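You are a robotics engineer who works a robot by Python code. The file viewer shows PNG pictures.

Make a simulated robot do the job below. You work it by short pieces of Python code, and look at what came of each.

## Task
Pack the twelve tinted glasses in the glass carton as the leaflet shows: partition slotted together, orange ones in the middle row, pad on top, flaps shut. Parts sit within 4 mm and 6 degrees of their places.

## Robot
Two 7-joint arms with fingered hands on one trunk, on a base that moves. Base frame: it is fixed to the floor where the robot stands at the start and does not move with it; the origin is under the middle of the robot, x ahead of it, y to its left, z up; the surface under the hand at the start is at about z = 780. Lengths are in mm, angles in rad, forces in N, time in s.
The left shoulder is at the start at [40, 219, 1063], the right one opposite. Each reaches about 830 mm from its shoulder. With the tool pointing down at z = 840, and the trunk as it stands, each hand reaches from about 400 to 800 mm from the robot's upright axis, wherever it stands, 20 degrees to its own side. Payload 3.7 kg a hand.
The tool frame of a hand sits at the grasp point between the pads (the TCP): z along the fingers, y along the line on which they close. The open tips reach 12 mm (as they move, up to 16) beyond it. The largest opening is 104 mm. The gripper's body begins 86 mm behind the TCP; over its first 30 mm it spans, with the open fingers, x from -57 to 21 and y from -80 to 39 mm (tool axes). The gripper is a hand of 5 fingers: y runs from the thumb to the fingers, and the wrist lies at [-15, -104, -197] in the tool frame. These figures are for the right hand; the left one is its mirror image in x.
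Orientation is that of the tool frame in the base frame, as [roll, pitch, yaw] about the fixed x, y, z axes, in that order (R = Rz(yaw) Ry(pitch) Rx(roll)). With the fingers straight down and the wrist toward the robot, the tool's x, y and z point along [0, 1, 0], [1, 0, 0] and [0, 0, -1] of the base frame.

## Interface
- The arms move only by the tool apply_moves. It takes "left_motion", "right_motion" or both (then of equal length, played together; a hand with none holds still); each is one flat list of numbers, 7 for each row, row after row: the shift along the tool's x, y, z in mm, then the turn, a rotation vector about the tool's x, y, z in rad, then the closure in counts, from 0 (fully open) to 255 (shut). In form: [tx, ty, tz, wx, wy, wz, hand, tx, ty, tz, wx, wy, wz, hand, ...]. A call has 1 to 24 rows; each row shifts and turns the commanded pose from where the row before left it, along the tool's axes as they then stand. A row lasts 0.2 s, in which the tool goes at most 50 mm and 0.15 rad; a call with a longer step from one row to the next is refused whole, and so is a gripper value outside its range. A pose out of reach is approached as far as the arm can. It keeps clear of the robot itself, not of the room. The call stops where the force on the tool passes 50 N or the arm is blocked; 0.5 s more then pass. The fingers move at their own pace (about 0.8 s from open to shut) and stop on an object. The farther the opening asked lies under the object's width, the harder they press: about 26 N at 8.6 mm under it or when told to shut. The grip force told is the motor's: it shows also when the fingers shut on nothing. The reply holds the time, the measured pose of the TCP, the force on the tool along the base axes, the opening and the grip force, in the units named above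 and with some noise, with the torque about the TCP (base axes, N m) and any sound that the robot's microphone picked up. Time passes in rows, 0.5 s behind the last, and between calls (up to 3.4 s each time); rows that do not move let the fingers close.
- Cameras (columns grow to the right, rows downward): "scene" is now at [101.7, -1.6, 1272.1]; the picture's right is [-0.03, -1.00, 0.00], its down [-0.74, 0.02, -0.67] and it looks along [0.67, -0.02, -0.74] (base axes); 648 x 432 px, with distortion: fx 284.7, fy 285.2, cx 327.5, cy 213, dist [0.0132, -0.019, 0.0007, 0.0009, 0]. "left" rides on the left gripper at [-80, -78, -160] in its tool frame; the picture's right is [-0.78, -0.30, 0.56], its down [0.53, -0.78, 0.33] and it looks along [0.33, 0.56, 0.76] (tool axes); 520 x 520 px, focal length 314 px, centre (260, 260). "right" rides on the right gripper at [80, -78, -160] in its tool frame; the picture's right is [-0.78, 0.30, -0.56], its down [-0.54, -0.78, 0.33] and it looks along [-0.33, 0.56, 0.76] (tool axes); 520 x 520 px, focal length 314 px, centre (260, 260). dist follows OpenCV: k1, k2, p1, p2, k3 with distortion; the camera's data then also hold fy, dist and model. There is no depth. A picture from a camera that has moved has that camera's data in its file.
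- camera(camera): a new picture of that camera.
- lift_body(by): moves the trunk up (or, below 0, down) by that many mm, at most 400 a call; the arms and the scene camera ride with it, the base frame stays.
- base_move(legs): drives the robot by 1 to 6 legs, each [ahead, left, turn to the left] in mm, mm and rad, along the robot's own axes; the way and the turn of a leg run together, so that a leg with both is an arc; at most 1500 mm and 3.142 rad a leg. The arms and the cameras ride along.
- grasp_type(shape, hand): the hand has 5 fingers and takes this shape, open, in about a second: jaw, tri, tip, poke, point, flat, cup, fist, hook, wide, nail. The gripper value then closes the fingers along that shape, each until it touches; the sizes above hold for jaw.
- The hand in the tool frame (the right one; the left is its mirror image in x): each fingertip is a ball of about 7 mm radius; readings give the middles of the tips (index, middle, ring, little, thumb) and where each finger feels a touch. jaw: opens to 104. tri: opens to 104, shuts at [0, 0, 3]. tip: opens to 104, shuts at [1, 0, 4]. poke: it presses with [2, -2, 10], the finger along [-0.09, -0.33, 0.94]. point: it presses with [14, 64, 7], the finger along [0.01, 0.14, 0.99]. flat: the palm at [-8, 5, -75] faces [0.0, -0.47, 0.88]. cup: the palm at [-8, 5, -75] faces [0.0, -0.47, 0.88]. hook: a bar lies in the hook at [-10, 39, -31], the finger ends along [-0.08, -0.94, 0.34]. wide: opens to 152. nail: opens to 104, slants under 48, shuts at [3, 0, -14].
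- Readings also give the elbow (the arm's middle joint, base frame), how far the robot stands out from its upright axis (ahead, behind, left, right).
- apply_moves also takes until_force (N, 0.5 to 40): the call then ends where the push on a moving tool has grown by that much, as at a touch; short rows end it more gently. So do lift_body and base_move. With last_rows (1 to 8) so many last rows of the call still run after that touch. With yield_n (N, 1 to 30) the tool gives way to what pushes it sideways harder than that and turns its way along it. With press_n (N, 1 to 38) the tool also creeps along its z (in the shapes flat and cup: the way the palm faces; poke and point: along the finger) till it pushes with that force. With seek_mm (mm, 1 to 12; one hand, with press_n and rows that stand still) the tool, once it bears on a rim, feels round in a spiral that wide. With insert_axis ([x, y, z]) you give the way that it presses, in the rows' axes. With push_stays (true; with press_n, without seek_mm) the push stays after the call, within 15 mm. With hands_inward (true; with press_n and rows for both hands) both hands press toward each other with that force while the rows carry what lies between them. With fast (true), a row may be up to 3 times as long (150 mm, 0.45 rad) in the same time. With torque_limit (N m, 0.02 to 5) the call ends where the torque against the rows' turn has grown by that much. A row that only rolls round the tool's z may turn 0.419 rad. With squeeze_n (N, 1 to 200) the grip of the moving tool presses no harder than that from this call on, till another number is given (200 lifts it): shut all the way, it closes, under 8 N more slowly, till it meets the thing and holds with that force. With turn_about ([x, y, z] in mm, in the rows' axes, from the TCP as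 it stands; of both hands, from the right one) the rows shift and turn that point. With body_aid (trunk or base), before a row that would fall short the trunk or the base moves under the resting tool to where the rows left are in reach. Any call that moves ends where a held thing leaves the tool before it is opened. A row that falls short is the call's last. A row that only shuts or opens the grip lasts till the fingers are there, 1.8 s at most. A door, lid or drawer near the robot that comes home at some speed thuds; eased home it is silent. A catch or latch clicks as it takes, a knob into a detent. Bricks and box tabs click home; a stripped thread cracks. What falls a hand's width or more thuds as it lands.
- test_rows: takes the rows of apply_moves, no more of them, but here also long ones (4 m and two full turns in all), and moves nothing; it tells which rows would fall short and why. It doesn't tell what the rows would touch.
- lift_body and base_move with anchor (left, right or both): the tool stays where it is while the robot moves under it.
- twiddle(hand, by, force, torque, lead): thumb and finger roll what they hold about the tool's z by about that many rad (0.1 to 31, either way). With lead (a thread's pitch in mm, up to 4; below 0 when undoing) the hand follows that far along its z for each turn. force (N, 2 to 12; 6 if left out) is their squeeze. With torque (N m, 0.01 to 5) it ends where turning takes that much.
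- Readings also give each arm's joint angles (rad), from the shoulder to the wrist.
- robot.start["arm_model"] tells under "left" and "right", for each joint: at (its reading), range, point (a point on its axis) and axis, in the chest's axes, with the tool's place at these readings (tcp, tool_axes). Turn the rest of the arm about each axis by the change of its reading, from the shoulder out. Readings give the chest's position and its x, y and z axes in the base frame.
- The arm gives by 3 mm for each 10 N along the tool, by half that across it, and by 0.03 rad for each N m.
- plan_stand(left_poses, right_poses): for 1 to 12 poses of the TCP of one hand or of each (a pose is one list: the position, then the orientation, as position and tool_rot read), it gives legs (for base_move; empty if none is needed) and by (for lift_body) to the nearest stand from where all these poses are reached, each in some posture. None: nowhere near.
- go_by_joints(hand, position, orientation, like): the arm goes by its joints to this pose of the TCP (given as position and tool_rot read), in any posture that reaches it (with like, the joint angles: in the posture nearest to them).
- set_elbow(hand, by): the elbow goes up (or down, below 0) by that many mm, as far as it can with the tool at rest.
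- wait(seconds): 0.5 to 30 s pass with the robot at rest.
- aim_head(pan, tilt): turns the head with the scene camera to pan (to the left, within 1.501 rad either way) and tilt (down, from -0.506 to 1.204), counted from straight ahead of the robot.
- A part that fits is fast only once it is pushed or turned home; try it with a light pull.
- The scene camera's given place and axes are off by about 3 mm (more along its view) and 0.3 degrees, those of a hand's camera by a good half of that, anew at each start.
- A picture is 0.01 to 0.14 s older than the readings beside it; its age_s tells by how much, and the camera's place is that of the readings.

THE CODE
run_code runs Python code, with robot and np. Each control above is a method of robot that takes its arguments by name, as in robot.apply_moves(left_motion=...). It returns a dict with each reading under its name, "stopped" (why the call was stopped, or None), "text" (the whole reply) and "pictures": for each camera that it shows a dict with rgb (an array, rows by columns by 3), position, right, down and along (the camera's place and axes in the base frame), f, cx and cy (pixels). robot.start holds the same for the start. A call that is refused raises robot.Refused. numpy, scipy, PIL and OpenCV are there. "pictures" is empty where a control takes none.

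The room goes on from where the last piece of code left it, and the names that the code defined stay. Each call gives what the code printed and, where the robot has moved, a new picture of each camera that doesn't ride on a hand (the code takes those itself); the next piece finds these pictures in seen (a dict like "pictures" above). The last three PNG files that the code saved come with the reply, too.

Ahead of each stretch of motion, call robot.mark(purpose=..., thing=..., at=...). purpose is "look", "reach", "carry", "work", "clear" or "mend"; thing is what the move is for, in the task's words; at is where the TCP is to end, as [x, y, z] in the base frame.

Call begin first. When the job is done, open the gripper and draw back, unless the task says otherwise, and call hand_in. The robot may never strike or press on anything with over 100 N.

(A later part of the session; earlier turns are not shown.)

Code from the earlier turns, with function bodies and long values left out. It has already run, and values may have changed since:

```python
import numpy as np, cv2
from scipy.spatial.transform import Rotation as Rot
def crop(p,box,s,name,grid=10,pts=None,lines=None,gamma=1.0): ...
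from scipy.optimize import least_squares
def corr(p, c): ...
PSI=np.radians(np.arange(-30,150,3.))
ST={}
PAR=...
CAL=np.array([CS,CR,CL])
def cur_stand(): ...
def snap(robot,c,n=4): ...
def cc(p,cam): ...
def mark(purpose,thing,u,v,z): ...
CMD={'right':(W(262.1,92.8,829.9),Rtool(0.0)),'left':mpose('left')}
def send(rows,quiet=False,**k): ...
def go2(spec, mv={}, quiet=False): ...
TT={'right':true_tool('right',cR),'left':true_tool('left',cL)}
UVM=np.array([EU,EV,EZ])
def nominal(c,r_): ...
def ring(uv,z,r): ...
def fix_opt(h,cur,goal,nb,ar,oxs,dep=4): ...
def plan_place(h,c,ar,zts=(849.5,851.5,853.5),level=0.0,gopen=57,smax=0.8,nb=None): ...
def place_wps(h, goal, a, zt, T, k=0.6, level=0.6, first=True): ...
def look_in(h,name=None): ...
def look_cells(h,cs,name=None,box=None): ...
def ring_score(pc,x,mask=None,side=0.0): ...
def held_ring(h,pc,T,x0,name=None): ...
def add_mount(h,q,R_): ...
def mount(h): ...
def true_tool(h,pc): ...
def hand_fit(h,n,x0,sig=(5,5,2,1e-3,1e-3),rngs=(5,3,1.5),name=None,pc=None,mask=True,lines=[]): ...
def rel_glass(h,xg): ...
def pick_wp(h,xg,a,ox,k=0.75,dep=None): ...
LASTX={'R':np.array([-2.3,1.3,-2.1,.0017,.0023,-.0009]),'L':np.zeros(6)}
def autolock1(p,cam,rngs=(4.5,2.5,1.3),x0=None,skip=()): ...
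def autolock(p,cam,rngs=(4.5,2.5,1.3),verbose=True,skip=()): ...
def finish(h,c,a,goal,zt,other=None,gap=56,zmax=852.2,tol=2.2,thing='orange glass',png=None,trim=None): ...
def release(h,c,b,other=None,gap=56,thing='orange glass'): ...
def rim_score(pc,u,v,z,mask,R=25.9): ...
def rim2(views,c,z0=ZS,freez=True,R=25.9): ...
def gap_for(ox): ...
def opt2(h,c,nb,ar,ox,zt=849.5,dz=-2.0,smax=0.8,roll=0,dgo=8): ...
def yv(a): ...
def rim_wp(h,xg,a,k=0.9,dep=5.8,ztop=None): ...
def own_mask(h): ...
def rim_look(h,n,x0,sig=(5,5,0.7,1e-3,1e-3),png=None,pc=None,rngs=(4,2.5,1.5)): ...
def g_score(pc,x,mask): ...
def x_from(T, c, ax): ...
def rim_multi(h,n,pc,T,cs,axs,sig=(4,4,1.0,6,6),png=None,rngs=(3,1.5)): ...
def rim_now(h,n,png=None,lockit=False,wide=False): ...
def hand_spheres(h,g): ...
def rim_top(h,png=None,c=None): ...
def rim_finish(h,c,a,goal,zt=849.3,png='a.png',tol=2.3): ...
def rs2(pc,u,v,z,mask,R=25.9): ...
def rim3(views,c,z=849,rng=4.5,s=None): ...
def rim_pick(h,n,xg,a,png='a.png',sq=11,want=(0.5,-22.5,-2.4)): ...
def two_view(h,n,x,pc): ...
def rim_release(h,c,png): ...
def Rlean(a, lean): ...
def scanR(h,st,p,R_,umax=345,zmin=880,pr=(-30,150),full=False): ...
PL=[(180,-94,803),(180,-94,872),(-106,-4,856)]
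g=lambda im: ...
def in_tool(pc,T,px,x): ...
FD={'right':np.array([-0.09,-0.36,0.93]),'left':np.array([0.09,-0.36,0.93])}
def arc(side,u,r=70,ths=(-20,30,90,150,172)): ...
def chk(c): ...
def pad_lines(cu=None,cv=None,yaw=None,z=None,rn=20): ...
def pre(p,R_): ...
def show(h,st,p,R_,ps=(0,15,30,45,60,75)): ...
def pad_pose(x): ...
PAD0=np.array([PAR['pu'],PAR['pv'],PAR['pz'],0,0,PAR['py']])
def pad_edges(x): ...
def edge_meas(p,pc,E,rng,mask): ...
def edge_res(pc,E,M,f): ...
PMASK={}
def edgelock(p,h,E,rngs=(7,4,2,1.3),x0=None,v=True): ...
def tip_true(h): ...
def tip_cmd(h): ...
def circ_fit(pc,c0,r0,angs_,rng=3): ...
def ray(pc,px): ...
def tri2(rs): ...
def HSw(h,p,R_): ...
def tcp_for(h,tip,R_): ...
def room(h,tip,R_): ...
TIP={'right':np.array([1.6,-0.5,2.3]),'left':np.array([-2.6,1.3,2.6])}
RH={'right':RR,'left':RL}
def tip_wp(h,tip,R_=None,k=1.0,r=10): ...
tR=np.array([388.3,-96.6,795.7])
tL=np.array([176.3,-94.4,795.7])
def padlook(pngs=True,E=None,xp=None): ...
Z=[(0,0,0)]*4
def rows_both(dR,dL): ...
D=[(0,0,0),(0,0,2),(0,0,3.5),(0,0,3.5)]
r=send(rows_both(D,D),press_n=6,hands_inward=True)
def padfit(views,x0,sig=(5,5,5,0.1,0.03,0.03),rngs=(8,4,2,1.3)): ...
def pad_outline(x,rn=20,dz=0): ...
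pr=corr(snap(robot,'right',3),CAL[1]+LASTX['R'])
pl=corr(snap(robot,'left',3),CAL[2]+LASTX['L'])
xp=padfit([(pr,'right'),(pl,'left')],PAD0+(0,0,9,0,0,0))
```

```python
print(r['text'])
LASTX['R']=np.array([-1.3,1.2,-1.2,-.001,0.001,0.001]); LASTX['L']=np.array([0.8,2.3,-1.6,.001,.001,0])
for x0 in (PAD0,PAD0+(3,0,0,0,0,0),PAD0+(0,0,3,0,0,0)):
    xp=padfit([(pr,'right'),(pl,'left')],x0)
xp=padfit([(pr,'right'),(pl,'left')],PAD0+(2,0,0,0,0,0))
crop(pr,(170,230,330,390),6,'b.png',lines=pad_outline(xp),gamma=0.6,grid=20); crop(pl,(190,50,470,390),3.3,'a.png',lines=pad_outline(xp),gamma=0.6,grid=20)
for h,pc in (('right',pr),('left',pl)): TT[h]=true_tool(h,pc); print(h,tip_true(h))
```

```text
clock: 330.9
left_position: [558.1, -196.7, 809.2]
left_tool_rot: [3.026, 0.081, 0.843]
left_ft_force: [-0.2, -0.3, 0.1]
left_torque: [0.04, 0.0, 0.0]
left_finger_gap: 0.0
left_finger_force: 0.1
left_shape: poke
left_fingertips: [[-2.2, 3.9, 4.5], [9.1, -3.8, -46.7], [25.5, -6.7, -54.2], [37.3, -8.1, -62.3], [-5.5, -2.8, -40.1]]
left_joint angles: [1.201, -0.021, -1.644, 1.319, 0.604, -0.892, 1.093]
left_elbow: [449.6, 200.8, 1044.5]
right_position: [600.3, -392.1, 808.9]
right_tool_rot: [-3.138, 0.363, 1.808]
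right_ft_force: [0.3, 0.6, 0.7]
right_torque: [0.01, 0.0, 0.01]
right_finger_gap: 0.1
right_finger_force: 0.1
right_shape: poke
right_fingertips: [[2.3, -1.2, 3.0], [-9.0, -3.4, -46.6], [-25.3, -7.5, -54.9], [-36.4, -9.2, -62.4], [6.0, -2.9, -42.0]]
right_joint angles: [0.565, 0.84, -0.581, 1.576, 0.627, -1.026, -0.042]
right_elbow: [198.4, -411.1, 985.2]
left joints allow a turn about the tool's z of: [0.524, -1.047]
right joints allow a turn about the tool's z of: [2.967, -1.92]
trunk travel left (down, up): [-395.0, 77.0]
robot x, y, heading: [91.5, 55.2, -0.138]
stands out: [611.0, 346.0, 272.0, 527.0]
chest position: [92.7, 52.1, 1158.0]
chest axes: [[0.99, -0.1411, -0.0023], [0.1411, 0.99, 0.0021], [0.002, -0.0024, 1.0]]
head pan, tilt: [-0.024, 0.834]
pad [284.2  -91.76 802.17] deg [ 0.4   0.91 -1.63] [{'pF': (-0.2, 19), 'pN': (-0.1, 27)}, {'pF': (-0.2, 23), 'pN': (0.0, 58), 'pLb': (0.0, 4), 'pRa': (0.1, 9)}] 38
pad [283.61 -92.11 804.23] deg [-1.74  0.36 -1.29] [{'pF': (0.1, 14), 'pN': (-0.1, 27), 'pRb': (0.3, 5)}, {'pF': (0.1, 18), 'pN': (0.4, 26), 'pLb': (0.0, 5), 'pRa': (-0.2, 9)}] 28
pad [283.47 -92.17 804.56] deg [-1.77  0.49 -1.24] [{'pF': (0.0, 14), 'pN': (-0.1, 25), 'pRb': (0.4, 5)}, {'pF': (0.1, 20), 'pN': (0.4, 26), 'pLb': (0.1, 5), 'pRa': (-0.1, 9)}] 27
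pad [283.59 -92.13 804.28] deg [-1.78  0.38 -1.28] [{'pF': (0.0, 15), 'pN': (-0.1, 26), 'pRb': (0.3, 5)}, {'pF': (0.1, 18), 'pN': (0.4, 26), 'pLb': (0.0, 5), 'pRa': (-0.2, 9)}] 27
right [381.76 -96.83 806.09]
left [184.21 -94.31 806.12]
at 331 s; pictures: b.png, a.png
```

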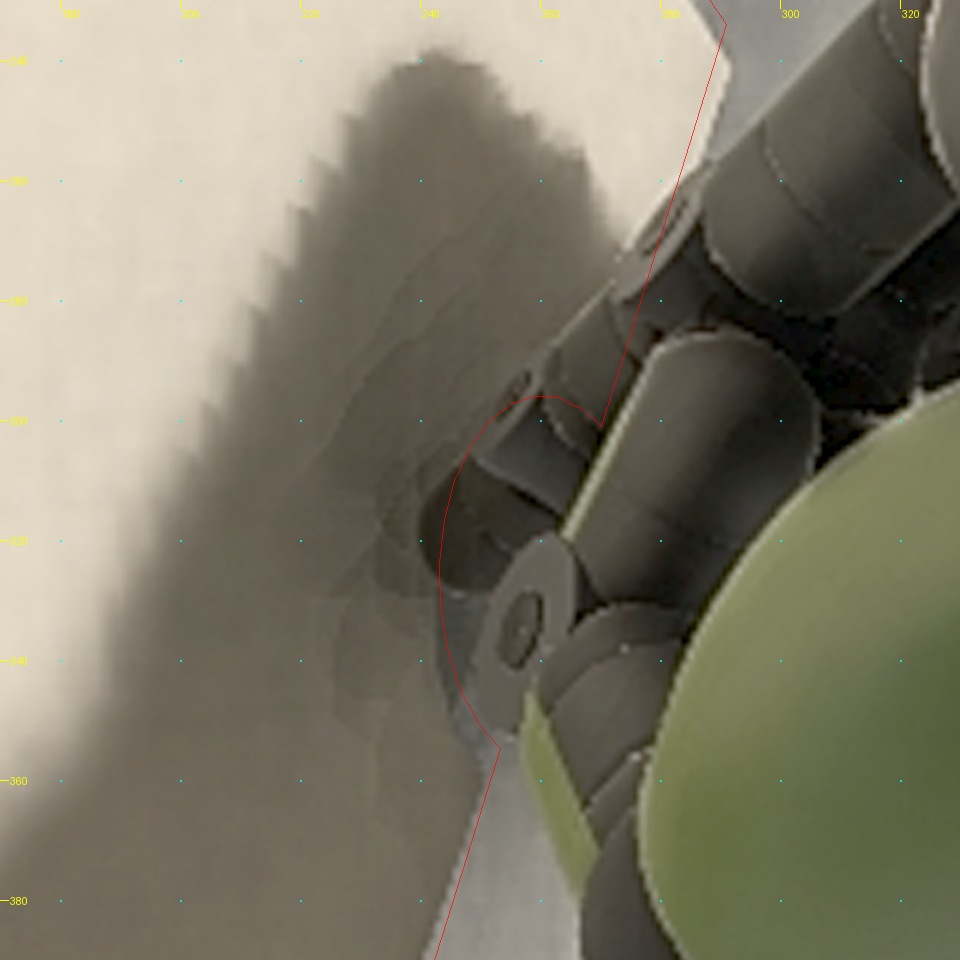

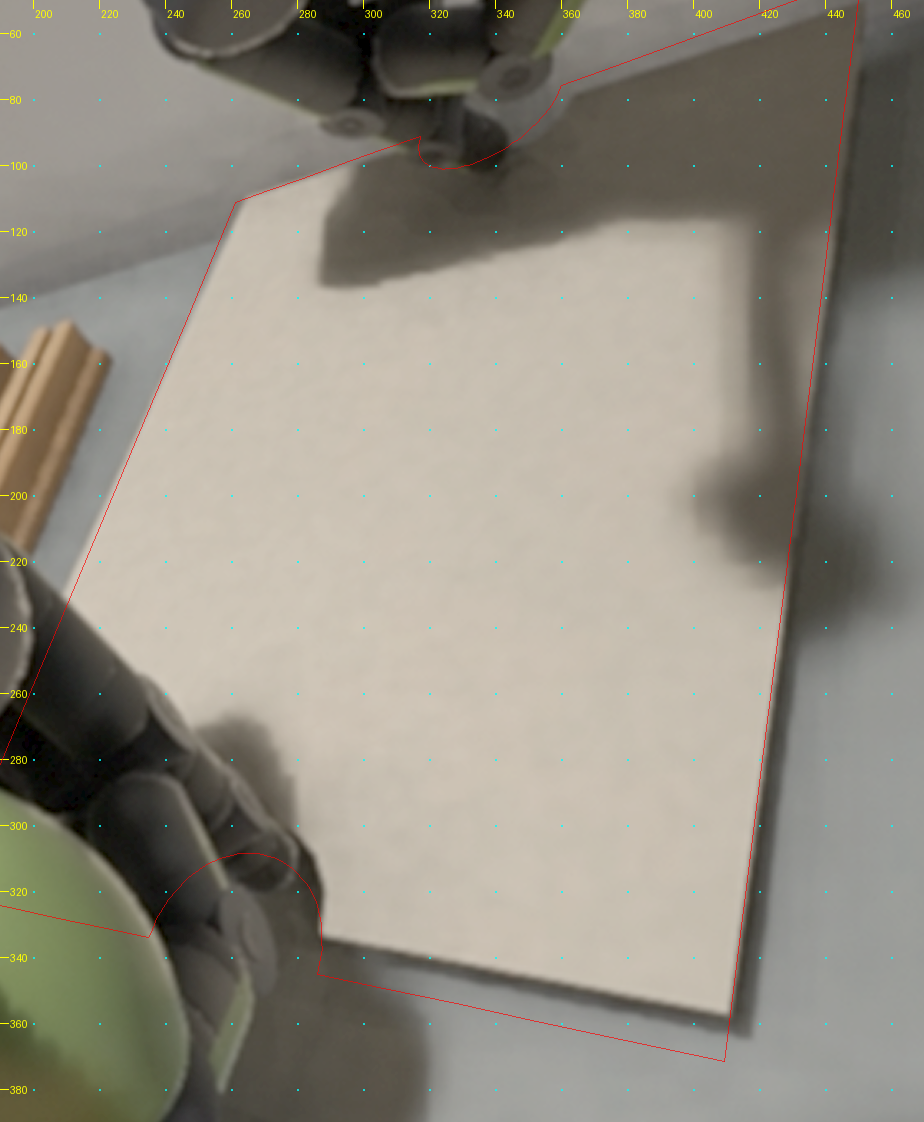

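```python
B=[]
for du in (0,3,6):
    for dv in (-3,0,3):
        B.append(padfit([(pr,'right'),(pl,'left')],PAD0+(du,dv,0,0,0,0),sig=(5,5,0.3,0.001,0.001,0.03),rngs=(5,3,1.5)))
```

```text
pad [284.03 -89.17 799.74] deg [ 0.02  0.   -3.5 ] [{'pF': (0.1, 27), 'pN': (0.2, 11)}, {'pF': (0.3, 31), 'pN': (0.4, 18), 'pLb': (0.1, 3), 'pRa': (0.1, 9)}] 22
pad [284.93 -91.52 799.95] deg [ 0.03 -0.04 -1.85] [{'pF': (0.2, 17), 'pN': (0.0, 27)}, {'pF': (0.1, 20), 'pN': (-0.1, 58), 'pLb': (0.1, 5), 'pRa': (0.2, 9)}] 33
pad [284.95 -91.52 799.94] deg [ 0.03 -0.04 -1.85] [{'pF': (0.2, 17), 'pN': (0.0, 27)}, {'pF': (0.1, 20), 'pN': (-0.1, 58), 'pLb': (0.1, 5), 'pRa': (0.2, 9)}] 33
pad [284.15 -88.92 799.67] deg [ 0.02  0.01 -3.62] [{'pF': (0.1, 31), 'pN': (0.3, 9)}, {'pF': (0.3, 32), 'pN': (0.3, 16), 'pLb': (-0.0, 3), 'pRa': (0.0, 9)}] 23
pad [284.92 -91.52 799.94] deg [ 0.03 -0.04 -1.85] [{'pF': (0.2, 17), 'pN': (0.0, 27)}, {'pF': (0.1, 20), 'pN': (-0.1, 58), 'pLb': (0.1, 5), 'pRa': (0.2, 9)}] 33
pad [284.95 -91.52 799.94] deg [ 0.03 -0.04 -1.85] [{'pF': (0.2, 17), 'pN': (0.0, 27)}, {'pF': (0.1, 20), 'pN': (-0.1, 58), 'pLb': (0.1, 5), 'pRa': (0.2, 9)}] 33
pad [291.83 -91.99 798.97] deg [ 0.04  0.09 -1.54] [{'pF': (0.2, 16), 'pN': (0.1, 29), 'pRb': (-0.5, 5)}, {'pF': (0.4, 14), 'pN': (-0.6, 32), 'pLb': (-0.1, 27)}] 31
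pad [292.08 -91.71 799.47] deg [-0.01  0.02 -1.82] [{'pF': (-0.2, 18), 'pN': (0.2, 28)}, {'pF': (0.2, 17), 'pN': (-0.2, 56), 'pLb': (0.1, 27)}] 31
pad [292.   -91.28 798.6 ] deg [ 0.06  0.1  -1.66] [{'pF': (0.2, 17), 'pRb': (-0.5, 4)}, {'pF': (0.4, 16), 'pN': (0.0, 49), 'pLb': (-0.1, 26)}] 27
at 331 s; pictures: none, as the robot has not moved
```

```python
def padfit_q(views,x0,sig,rngs):
    x=np.array(x0,float); x0=x.copy()
    for rng in rngs:
        Ms=[edge_meas(pc,pc,pad_edges(x),rng,PMASK.get(h)) for pc,h in views]; f=max(0.4,rng/4)
        x=least_squares(lambda x:np.r_[np.concatenate([edge_res(pc,pad_edges(x),M,f)[0] for (pc,h),M in zip(views,Ms)]),(x-x0)/np.array(sig)],x,x_scale='jac').x
    o=[edge_res(pc,pad_edges(x),M,f) for (pc,h),M in zip(views,Ms)]; return sum(a[2] for a in o),x,[a[1] for a in o]
def pad_multi(views,x0,dus=(-4,0,4,8),dvs=(-3,0,3),yaws=(0,),sig=(5,5,1.5,0.005,0.005,0.03),rngs=(5,3,1.5)):
    B=[padfit_q(views,np.array(x0)+(du,dv,0,0,0,np.radians(y)),sig,rngs) for du in dus for dv in dvs for y in yaws]; s,x,o=max(B,key=lambda a:a[0])
    print('pad',x[:3],'deg',np.degrees(x[3:]),o,round(s)); return x
ps=cc(snap(robot,'scene',6),'S')
xr_=pad_multi([(pr,'right')],PAD0,dus=(0,4,8),yaws=(0,-2)); xl_=pad_multi([(pl,'left')],PAD0,dus=(0,4,8),yaws=(0,-2)); xs_=pad_multi([(ps,'scene')],PAD0,dus=(0,6),dvs=(0,),yaws=(-1,),rngs=(3,1.5))
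crop(pr,(0,0,400,520),2.2,'b.png',lines=pad_outline(xr_),gamma=0.6,grid=40); crop(pl,(190,30,490,390),3.1,'a.png',lines=pad_outline(xl_),gamma=0.6,grid=20)
crop(ps,(370,180,520,300),8,'c.png',lines=pad_outline(xs_),gamma=0.7,grid=20)
```

```text
pad [292.74 -88.44 799.98] deg [-0.08  0.52 -4.19] [{'pF': (-0.0, 50), 'pN': (-0.0, 6), 'pRb': (-0.0, 4)}] 17
pad [291.94 -91.21 797.64] deg [-0.03  0.7  -1.58] [{'pF': (2.8, 33), 'pN': (0.1, 58), 'pLb': (0.0, 27), 'pRa': (-0.1, 10)}] 26
pad [286.6  -90.38 799.49] deg [ 0.1   0.04 -2.74] [{'pF': (0.1, 11), 'pN': (0.1, 20), 'pRa': (-0.0, 4)}] 16
at 331 s; pictures: b.png, a.png, c.png
```

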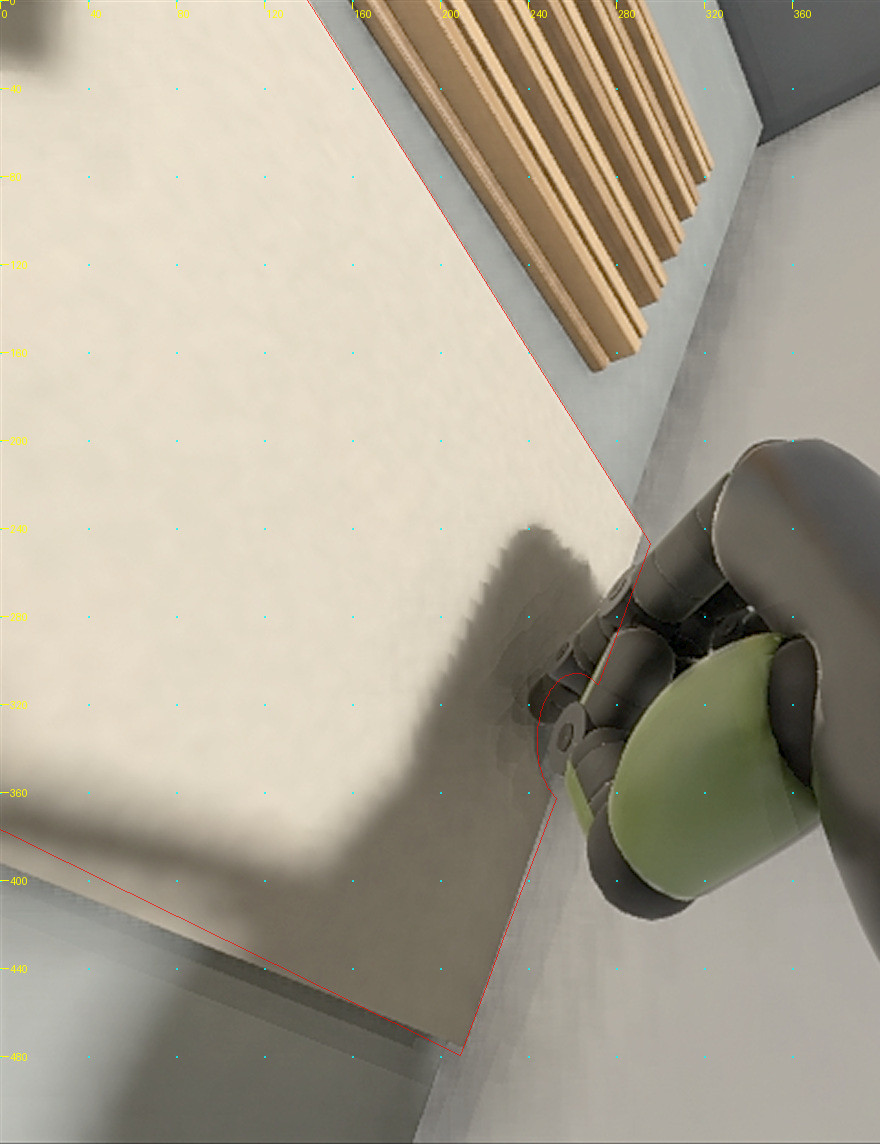

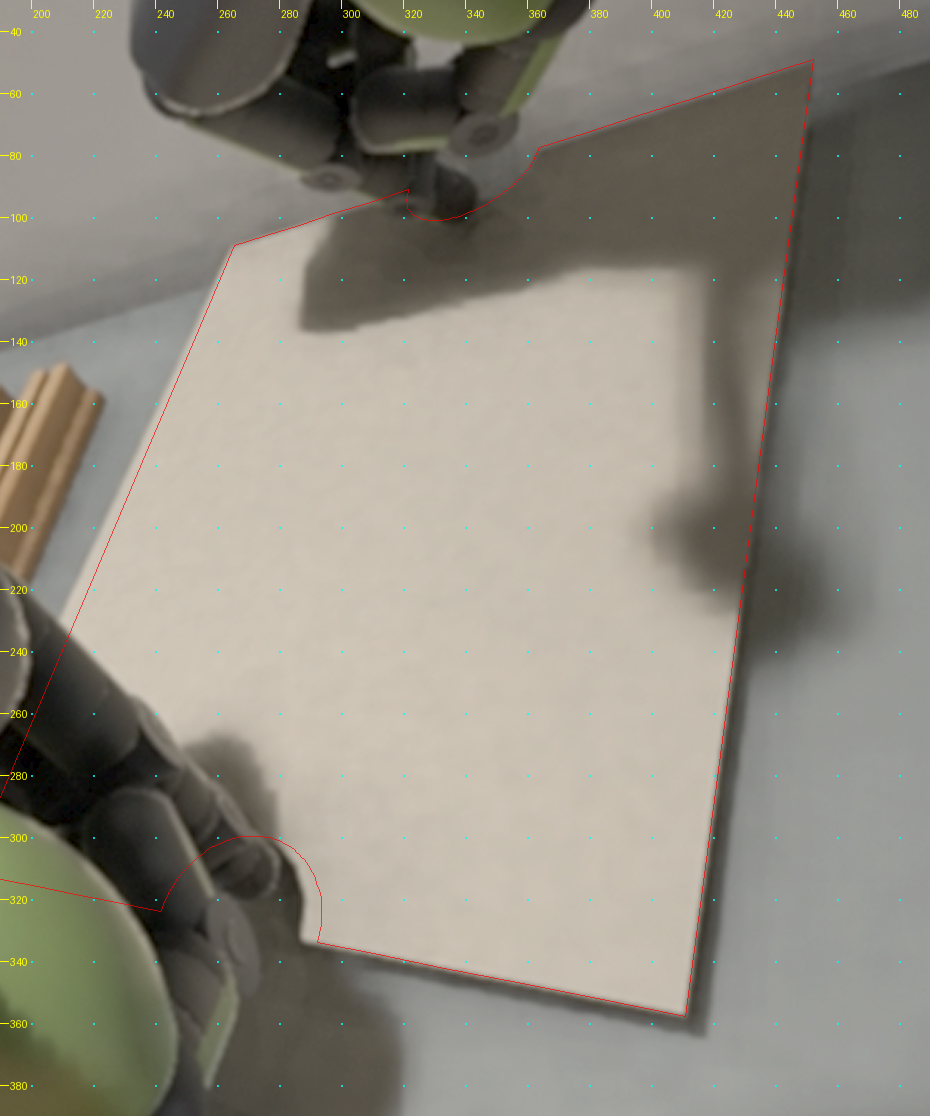

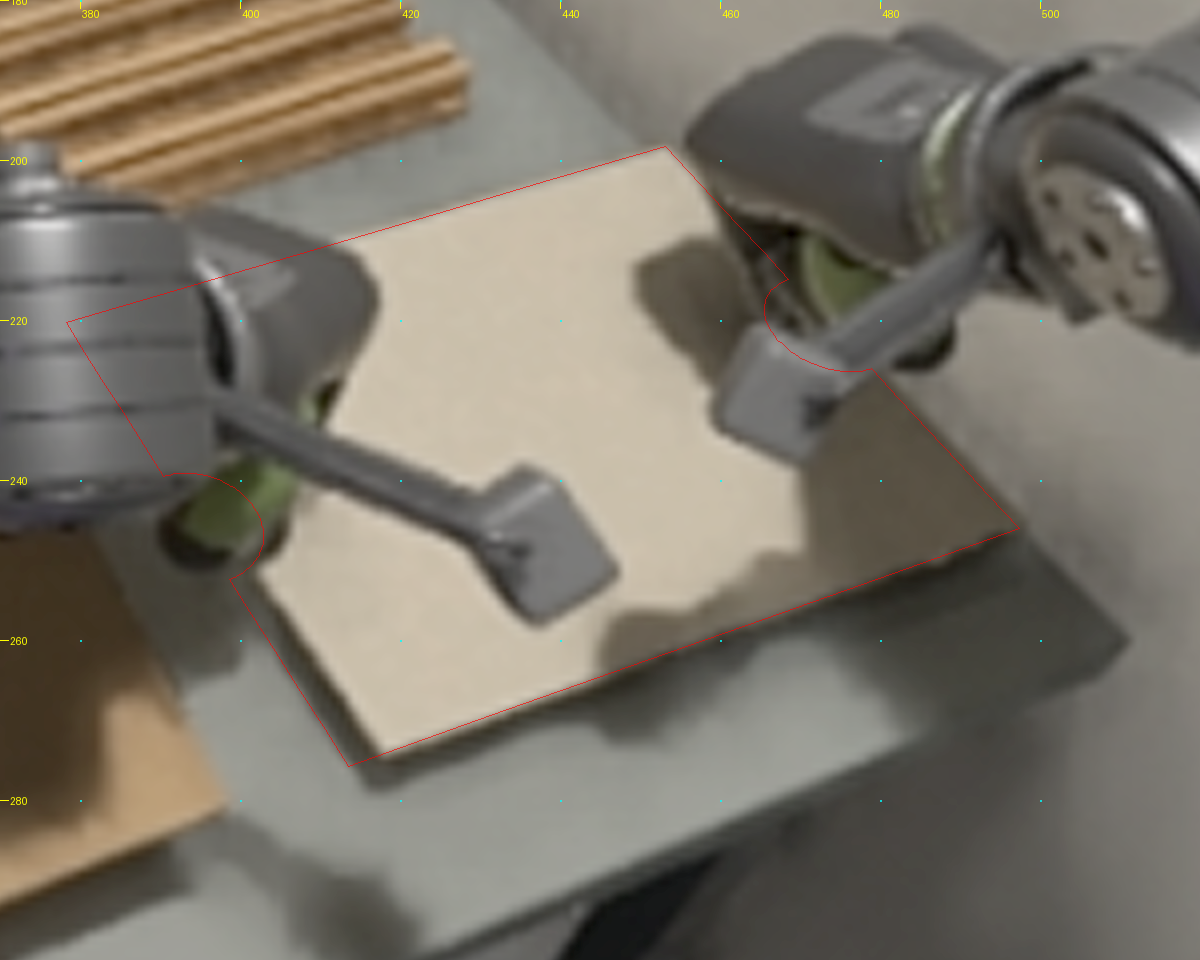

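```python
B=[]
for dz,pit in ((3,2),(5,3),(7,3),(5,5),(8,5),(10,3)):
  for du in (2,6):
    B.append(padfit_q([(pr,'right'),(pl,'left')],PAD0+(du,2,dz,0,np.radians(pit),np.radians(-1.5)),(5,5,5,0.05,0.05,0.03),(6,3,1.5)))
for s,x,o in sorted(B,key=lambda a:-a[0])[:4]: print(round(s),x[:3],np.degrees(x[3:]),o)
xp=max(B,key=lambda a:a[0])[1]
crop(pr,(0,0,400,520),2.2,'b.png',lines=pad_outline(xp),gamma=0.6,grid=40); crop(pl,(190,30,490,390),3.1,'a.png',lines=pad_outline(xp),gamma=0.6,grid=20)
crop(ps,(370,180,520,300),8,'c.png',lines=pad_outline(xp),gamma=0.7,grid=20)
```

```text
59 [289.89 -92.13 802.65] [ 0.18  2.62 -1.4 ] [{'pF': (-0.0, 47), 'pN': (-0.0, 29)}, {'pF': (0.0, 33), 'pN': (0.0, 57), 'pLb': (0.0, 28), 'pRa': (0.0, 10)}]
59 [289.89 -92.13 802.64] [ 0.18  2.62 -1.4 ] [{'pF': (-0.0, 47), 'pN': (0.1, 29)}, {'pF': (0.0, 33), 'pN': (0.0, 57), 'pLb': (-0.0, 28), 'pRa': (0.0, 10)}]
49 [289.15 -92.48 804.45] [-0.86  2.56 -1.17] [{'pF': (-0.0, 47), 'pN': (-0.5, 24), 'pRb': (0.3, 3)}, {'pF': (-0.0, 32), 'pN': (0.4, 55), 'pLb': (0.1, 28), 'pRa': (-0.1, 9)}]
49 [289.16 -92.47 804.43] [-0.86  2.54 -1.18] [{'pF': (-0.1, 47), 'pN': (-0.4, 23), 'pRb': (0.3, 3)}, {'pF': (-0.0, 32), 'pN': (0.4, 55), 'pLb': (0.1, 28), 'pRa': (-0.0, 9)}]
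at 331 s; pictures: b.png, a.png, c.png
```

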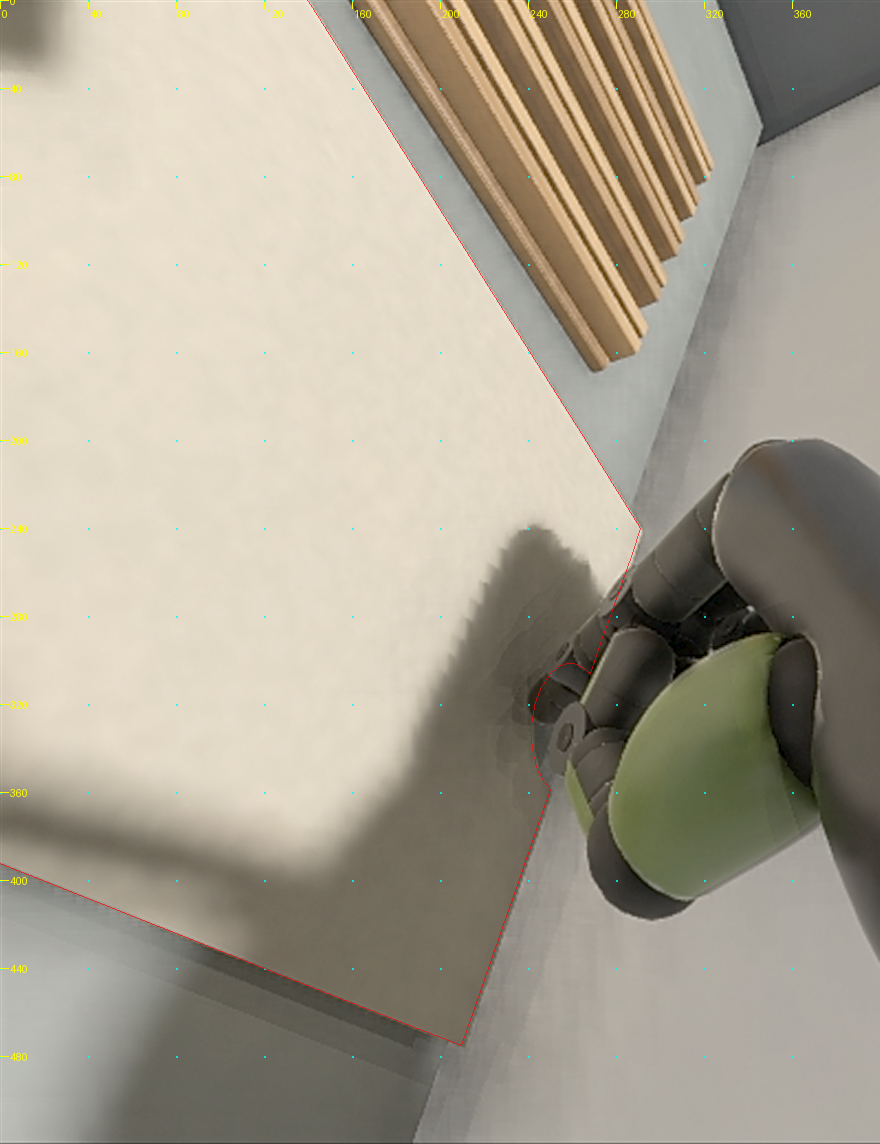

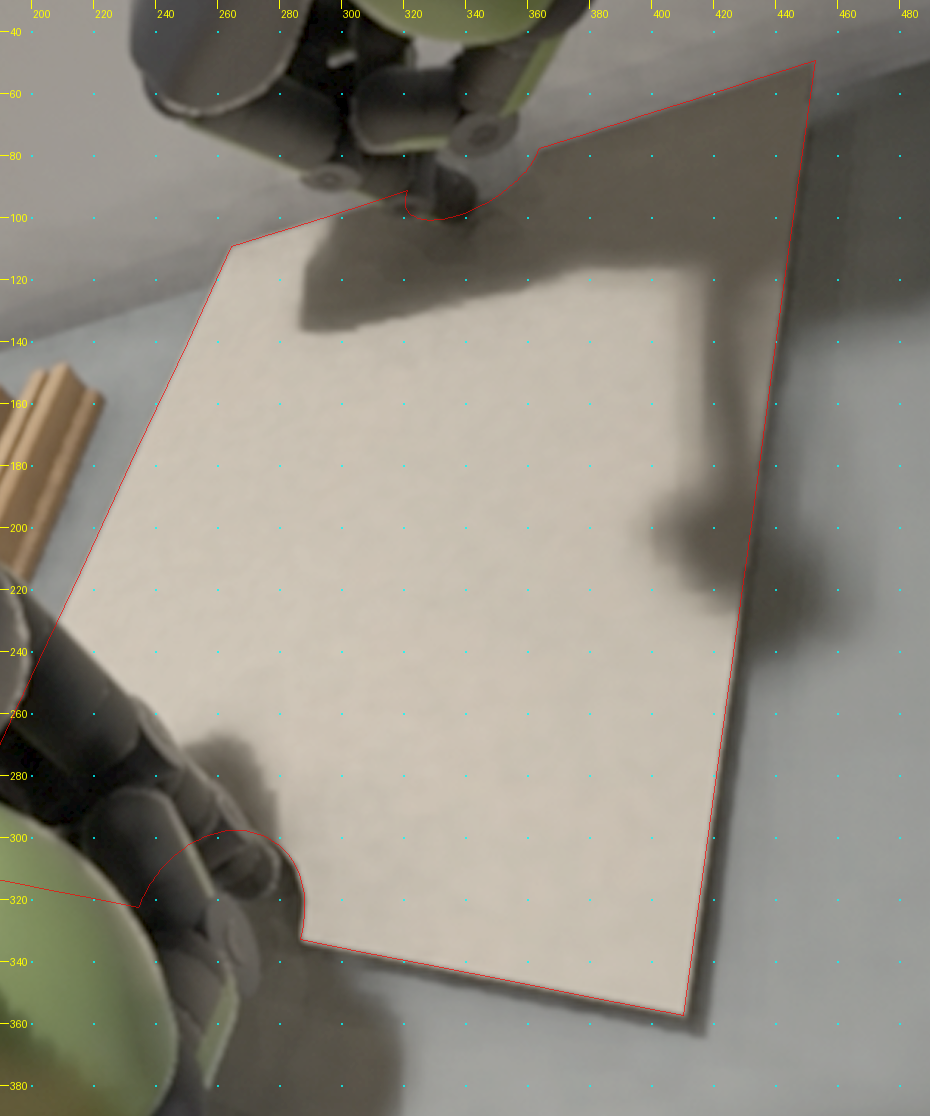

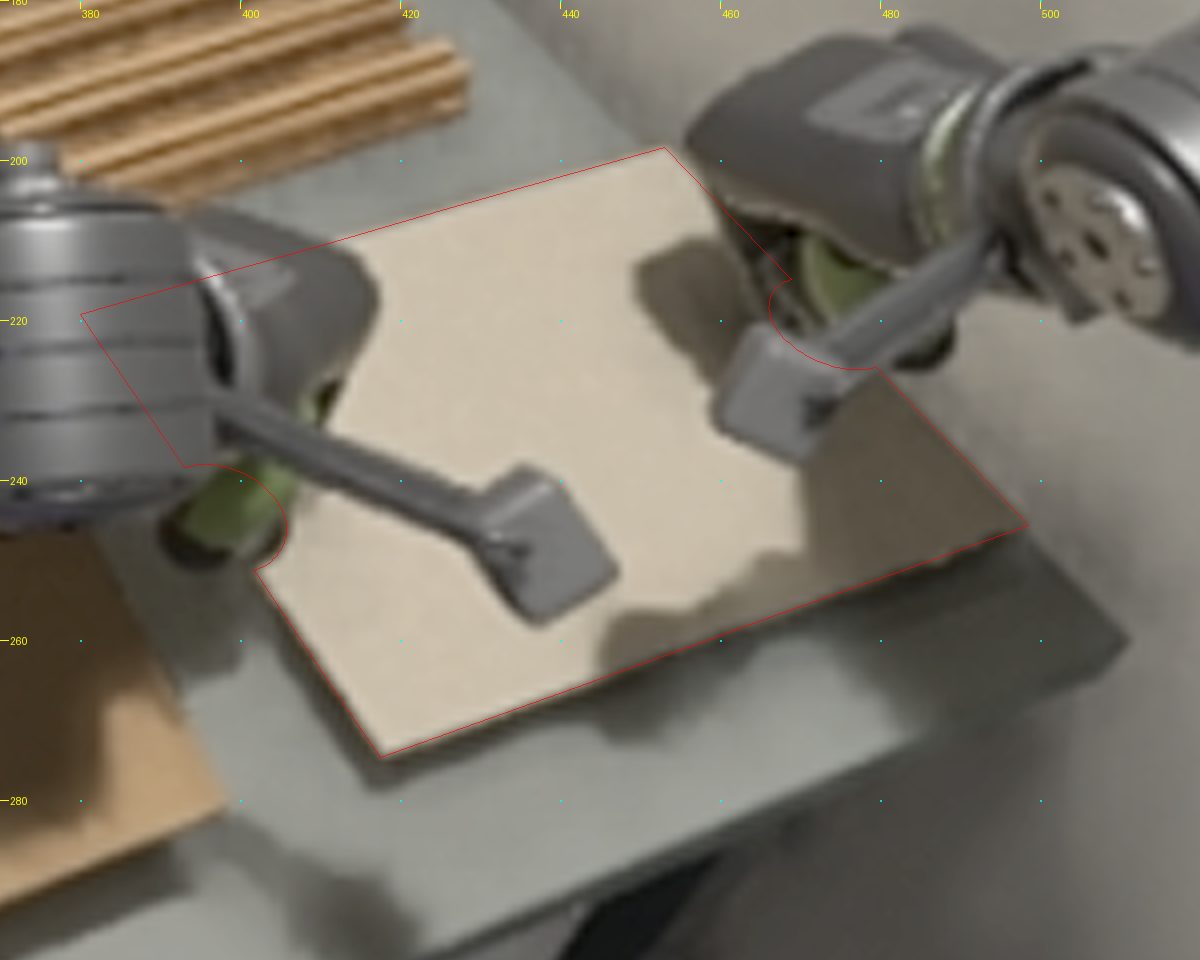

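```python
st=cur_stand(); print(st)
def gapLR(tR_,RR_,tL_,RL_):
    P,r1=HSw('right',tcp_for('right',tR_,RR_),RR_); Q,r2=HSw('left',tcp_for('left',tL_,RL_),RL_)
    D=np.linalg.norm(P[:,None]-Q[None],axis=2)-r1[:,None]-r2[None]; k=np.unravel_index(D.argmin(),D.shape); return round(D.min()),tuple(int(a) for a in k)
def at_psi(h,st,p,R_,psi):
    r=scanR(h,st,p,R_,full=True)
    if r is None: return 'far'
    q,el,m,mm=r; k=np.abs(np.degrees(PSI)-psi).argmin(); return f'{m[k].min():.2f}j{m[k].argmin()+1} eu{el[k,0]:.0f}'
for a_ in (-30,-45,-55,-65,-75):
    for l in (8,12,16,20):
        R_=Rlean(a_,l); f=UVM@R_@FD['right']; inw=np.degrees(np.arctan2(f[0],-f[2]))
        if not -12<inw<12: continue
        print(a_,l,'inward',round(inw),'wall',room('right',(394.5,-94,797),R_)['wall'][0],'LR',gapLR((392,-94,797),R_,(187,-92,797),Rlean(-55,14)),[at_psi('right',st,p,R_,57) for p in [(392,-94,800),(392,-94,872),(240,-50,872),(98,-4,856)]],round(scanR('right',st,(98,-4,856),R_),2))
for a_ in (-45,-55):
    for l in (10,14,18):
        R_=Rlean(a_,l); f=UVM@R_@FD['left']; print('left',a_,l,'inward',round(np.degrees(np.arctan2(-f[0],-f[2]))),room('left',(184,-92,797),R_)['carton'],[round(scanR('left',st,p,R_),2) for p in PL])
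```

```text
(np.float64(-170.32456636525606), np.float64(-486.2743177389563), np.float64(-21.406817572805362), np.float64(96.90000000000009))
-30 8 inward 2 wall -16.0 LR (64, (25, 22)) ['0.90j6 eu299', '0.74j6 eu317', '0.49j6 eu287', '0.35j6 eu217'] 0.65
-30 12 inward 6 wall -12.3 LR (52, (25, 22)) ['0.89j6 eu297', '0.73j6 eu314', '0.46j6 eu283', '0.32j6 eu210'] 0.61
-30 16 inward 10 wall -8.3 LR (41, (25, 22)) ['0.88j6 eu294', '0.72j6 eu311', '0.43j6 eu279', '0.28j6 eu203'] 0.57
-45 8 inward -4 wall -13.0 LR (53, (25, 22)) ['0.77j6 eu295', '0.61j6 eu312', '0.33j6 eu277', '0.21j6 eu199'] 0.55
-45 12 inward 0 wall -9.3 LR (41, (25, 5)) ['0.76j6 eu292', '0.60j6 eu309', '0.31j6 eu272', '0.18j6 eu191'] 0.51
-45 16 inward 4 wall -5.3 LR (27, (25, 5)) ['0.75j6 eu289', '0.59j6 eu306', '0.28j6 eu267', '0.15j6 eu183'] 0.48
-45 20 inward 8 wall -1.2 LR (14, (25, 5)) ['0.74j6 eu285', '0.58j6 eu303', '0.26j6 eu262', '0.12j6 eu175'] 0.44
-55 8 inward -7 wall -9.1 LR (54, (25, 5)) ['0.67j6 eu292', '0.51j6 eu309', '0.23j6 eu269', '0.12j6 eu185'] 0.5
-55 12 inward -3 wall -5.4 LR (41, (25, 5)) ['0.65j6 eu289', '0.50j6 eu306', '0.20j6 eu263', '0.09j6 eu177'] 0.46
-55 16 inward 1 wall -1.5 LR (27, (25, 5)) ['0.64j6 eu285', '0.49j6 eu302', '0.18j6 eu258', '0.07j6 eu168'] 0.43
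-55 20 inward 5 wall 2.5 LR (14, (25, 5)) ['0.63j6 eu281', '0.48j6 eu299', '0.16j6 eu253', '0.04j6 eu160'] 0.4
-65 8 inward -9 wall -3.7 LR (61, (25, 5)) ['0.56j6 eu288', '0.41j6 eu305', '0.13j6 eu260', '0.04j6 eu171'] 0.47
-65 12 inward -5 wall -0.1 LR (48, (25, 5)) ['0.55j6 eu285', '0.40j6 eu301', '0.11j6 eu254', '0.01j6 eu162'] 0.42
-65 16 inward -1 wall 3.4 LR (35, (25, 5)) ['0.54j6 eu281', '0.39j6 eu298', '0.09j6 eu249', '-0.01j6 eu153'] 0.38
-65 20 inward 3 wall 7.0 LR (23, (25, 5)) ['0.53j6 eu276', '0.38j6 eu294', '0.07j6 eu243', '-0.02j6 eu145'] 0.35
-75 8 inward -11 wall -0.4 LR (61, (24, 22)) ['0.46j6 eu284', '0.31j6 eu300', '0.04j6 eu250', '-0.03j6 eu156'] 0.42
-75 12 inward -7 wall 2.4 LR (47, (24, 22)) ['0.45j6 eu280', '0.30j6 eu297', '0.02j6 eu244', '-0.05j6 eu147'] 0.37
-75 16 inward -3 wall 5.3 LR (33, (24, 22)) ['0.44j6 eu276', '0.29j6 eu293', '0.00j6 eu238', '-0.07j6 eu138'] 0.33
-75 20 inward 1 wall 8.3 LR (20, (24, 22)) ['0.43j6 eu271', '0.28j6 eu289', '-0.01j6 eu232', '-0.08j6 eu129'] 0.29
left -45 10 inward 9 (np.float64(14.7), 14) [np.float64(0.36), np.float64(0.38), np.float64(0.47)]
left -45 14 inward 5 (np.float64(11.3), 14) [np.float64(0.4), np.float64(0.42), np.float64(0.46)]
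left -45 18 inward 1 (np.float64(5.5), 21) [np.float64(0.43), np.float64(0.45), np.float64(0.46)]
left -55 10 inward 10 (np.float64(12.5), 20) [np.float64(0.4), np.float64(0.42), np.float64(0.51)]
left -55 14 inward 6 (np.float64(8.4), 21) [np.float64(0.44), np.float64(0.46), np.float64(0.51)]
left -55 18 inward 2 (np.float64(2.5), 21) [np.float64(0.47), np.float64(0.49), np.float64(0.51)]
at 331 s; pictures: none, as the robot has not moved
```

```python
def test_path(spec):
    rows={}
    for h,L in spec.items():
        p0,R0_=CMD[h]; v=[]
        for tip,R_ in L:
            p=tcp_for(h,tip,R_); v+=[*(R0_.T@(p-p0)),*Rot.from_matrix(R0_.T@R_).as_rotvec(),0]; p0,R0_=p,R_
        rows[h+'_motion']=[float(a) for a in v]
    t=robot.test_rows(**rows)['text']; return ' '.join(l for l in t.split('\n') if 'fingertips at' not in l)
for a_,l in ((-58,19),(-50,16),(-45,14)):
    R1=Rlean(a_,l); R2=Rlean(-48,14)
    print(a_,test_path({'right':[((382,-94,820),R1),((394,-94,797),R1),((386,-94,797),R1),((386,-94,875),R1),((98,-4,875),R1),((98,-4,850),R1)],
     'left':[((180,-92,797),R2),((180,-92,797),R2),((182,-92,797),R2),((182,-92,875),R2),((-106,-4,875),R2),((-106,-4,850),R2)]}))
    print(room('right',(393.5,-94,797),R1),gapLR((386,-94,797),R1,(182,-92,797),R2),room('left',(179,-92,797),R2),UVM@R1@FD['right'],UVM@R2@FD['left'])
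```

```text
-58 every row is in reach
{'wall': (np.float64(3.9), 12), 'carton': (np.float64(111.0), 25), 'pad': (np.float64(13.8), 19)} (19, (25, 5)) {'wall': (np.float64(236.4), 5), 'carton': (np.float64(7.5), 14), 'pad': (np.float64(19.8), 7)} [ 0.06 -0.27 -0.96] [-0.09 -0.17 -0.98]
-50 every row is in reach
{'wall': (np.float64(-2.6), 12), 'carton': (np.float64(117.9), 25), 'pad': (np.float64(15.6), 19)} (27, (25, 5)) {'wall': (np.float64(236.4), 5), 'carton': (np.float64(7.5), 14), 'pad': (np.float64(19.8), 7)} [ 0.05 -0.3  -0.95] [-0.09 -0.17 -0.98]
-45 every row is in reach
{'wall': (np.float64(-6.3), 12), 'carton': (np.float64(123.8), 25), 'pad': (np.float64(16.8), 19)} (35, (25, 22)) {'wall': (np.float64(236.4), 5), 'carton': (np.float64(7.5), 14), 'pad': (np.float64(19.8), 7)} [ 0.04 -0.32 -0.95] [-0.09 -0.17 -0.98]
at 331 s; pictures: scene
```

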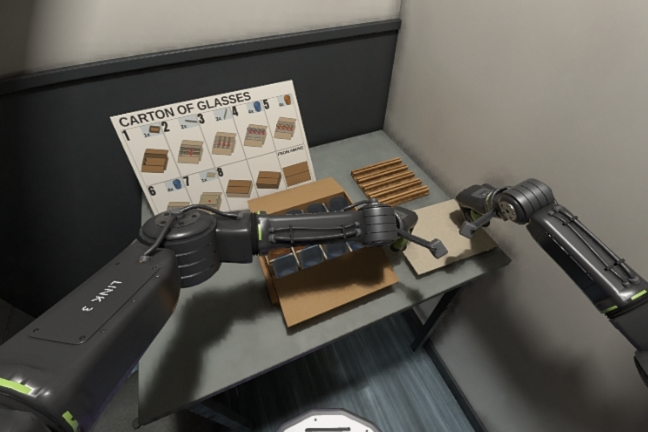

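```python
RR=Rlean(-58,19); RL=Rlean(-48,14); R_old=dict(RH); RH={'right':RR,'left':RL}
mark('mend','pad',382,-96,820)
cR=tip_true('right'); cL=tip_true('left')
r=go2({'right':([tip_wp('right',cR+(0,0,8),R_old['right'],r=3),tip_wp('right',(379,-96,822),Rlean(-25,20),r=5),tip_wp('right',(384,-96.5,818))],dict(vmax=8,wmax=0.11,acc=3)),
       'left':([tip_wp('left',cL+(0,0,-7),R_old['left'],r=2),tip_wp('left',(178.5,-91.5,798))],dict(vmax=3,wmax=0.04,acc=2))})
print(ST['right_fingertips'][0],ST['left_fingertips'][0],ST['right_joint angles'])
pr=corr(snap(robot,'right',3),CAL[1]+LASTX['R']); pl=corr(snap(robot,'left',3),CAL[2]+LASTX['L'])
XP=pad_multi([(pl,'left')],np.r_[290,-92,799.2,0,0,np.radians(-1.4)],dus=(-3,0,3),dvs=(0,),sig=(5,5,1.5,0.01,0.01,0.03))
xr_=pad_multi([(pr,'right')],np.r_[290,-92,799.2,0,0,np.radians(-1.4)],dus=(-3,0,3),dvs=(-3,0,3),sig=(5,5,1.5,0.01,0.01,0.03))
crop(pr,(0,0,520,520),2,'b.png',lines=pad_outline(xr_),gamma=0.6,grid=40); crop(pl,(0,0,520,520),2,'a.png',lines=pad_outline(XP),gamma=0.6,grid=40)
```

```text
rows 13
stopped:  | t 333.9
  right uv [385.82 -96.54 821.1 ] err [0.42 0.69 0.42] mrad [ 2.58 -3.61 -1.49] F [0.02 0.1  0.6 ] gap 0.1 ff 0.1 elb [ 239. -454.  920.]
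  left uv [178.01 -88.71 799.1 ] err [ 0.52  0.17 -1.64] mrad [-1.25  2.34 -2.11] F [-0.63 -0.05  0.3 ] gap 0.0 ff 0.0 elb [-244. -112. 1017.]
[3.3, 0.1, 2.5] [-3.0, 1.2, 2.6] [0.475, 0.517, -0.428, 1.62, -0.208, -1.445, 0.916]
pad [290.07 -93.27 800.47] deg [ 0.16  0.12 -1.23] [{'pF': (0.0, 38), 'pN': (0.0, 60), 'pLb': (-0.0, 28), 'pRa': (0.0, 9), 'pRb': (-0.0, 15)}] 48
pad [288.07 -90.86 798.2 ] deg [ 0.21 -0.08 -1.35] [{'pF': (-0.0, 29), 'pN': (-0.0, 18), 'pRa': (0.0, 15)}] 26
at 334 s; pictures: scene, b.png, a.png
```

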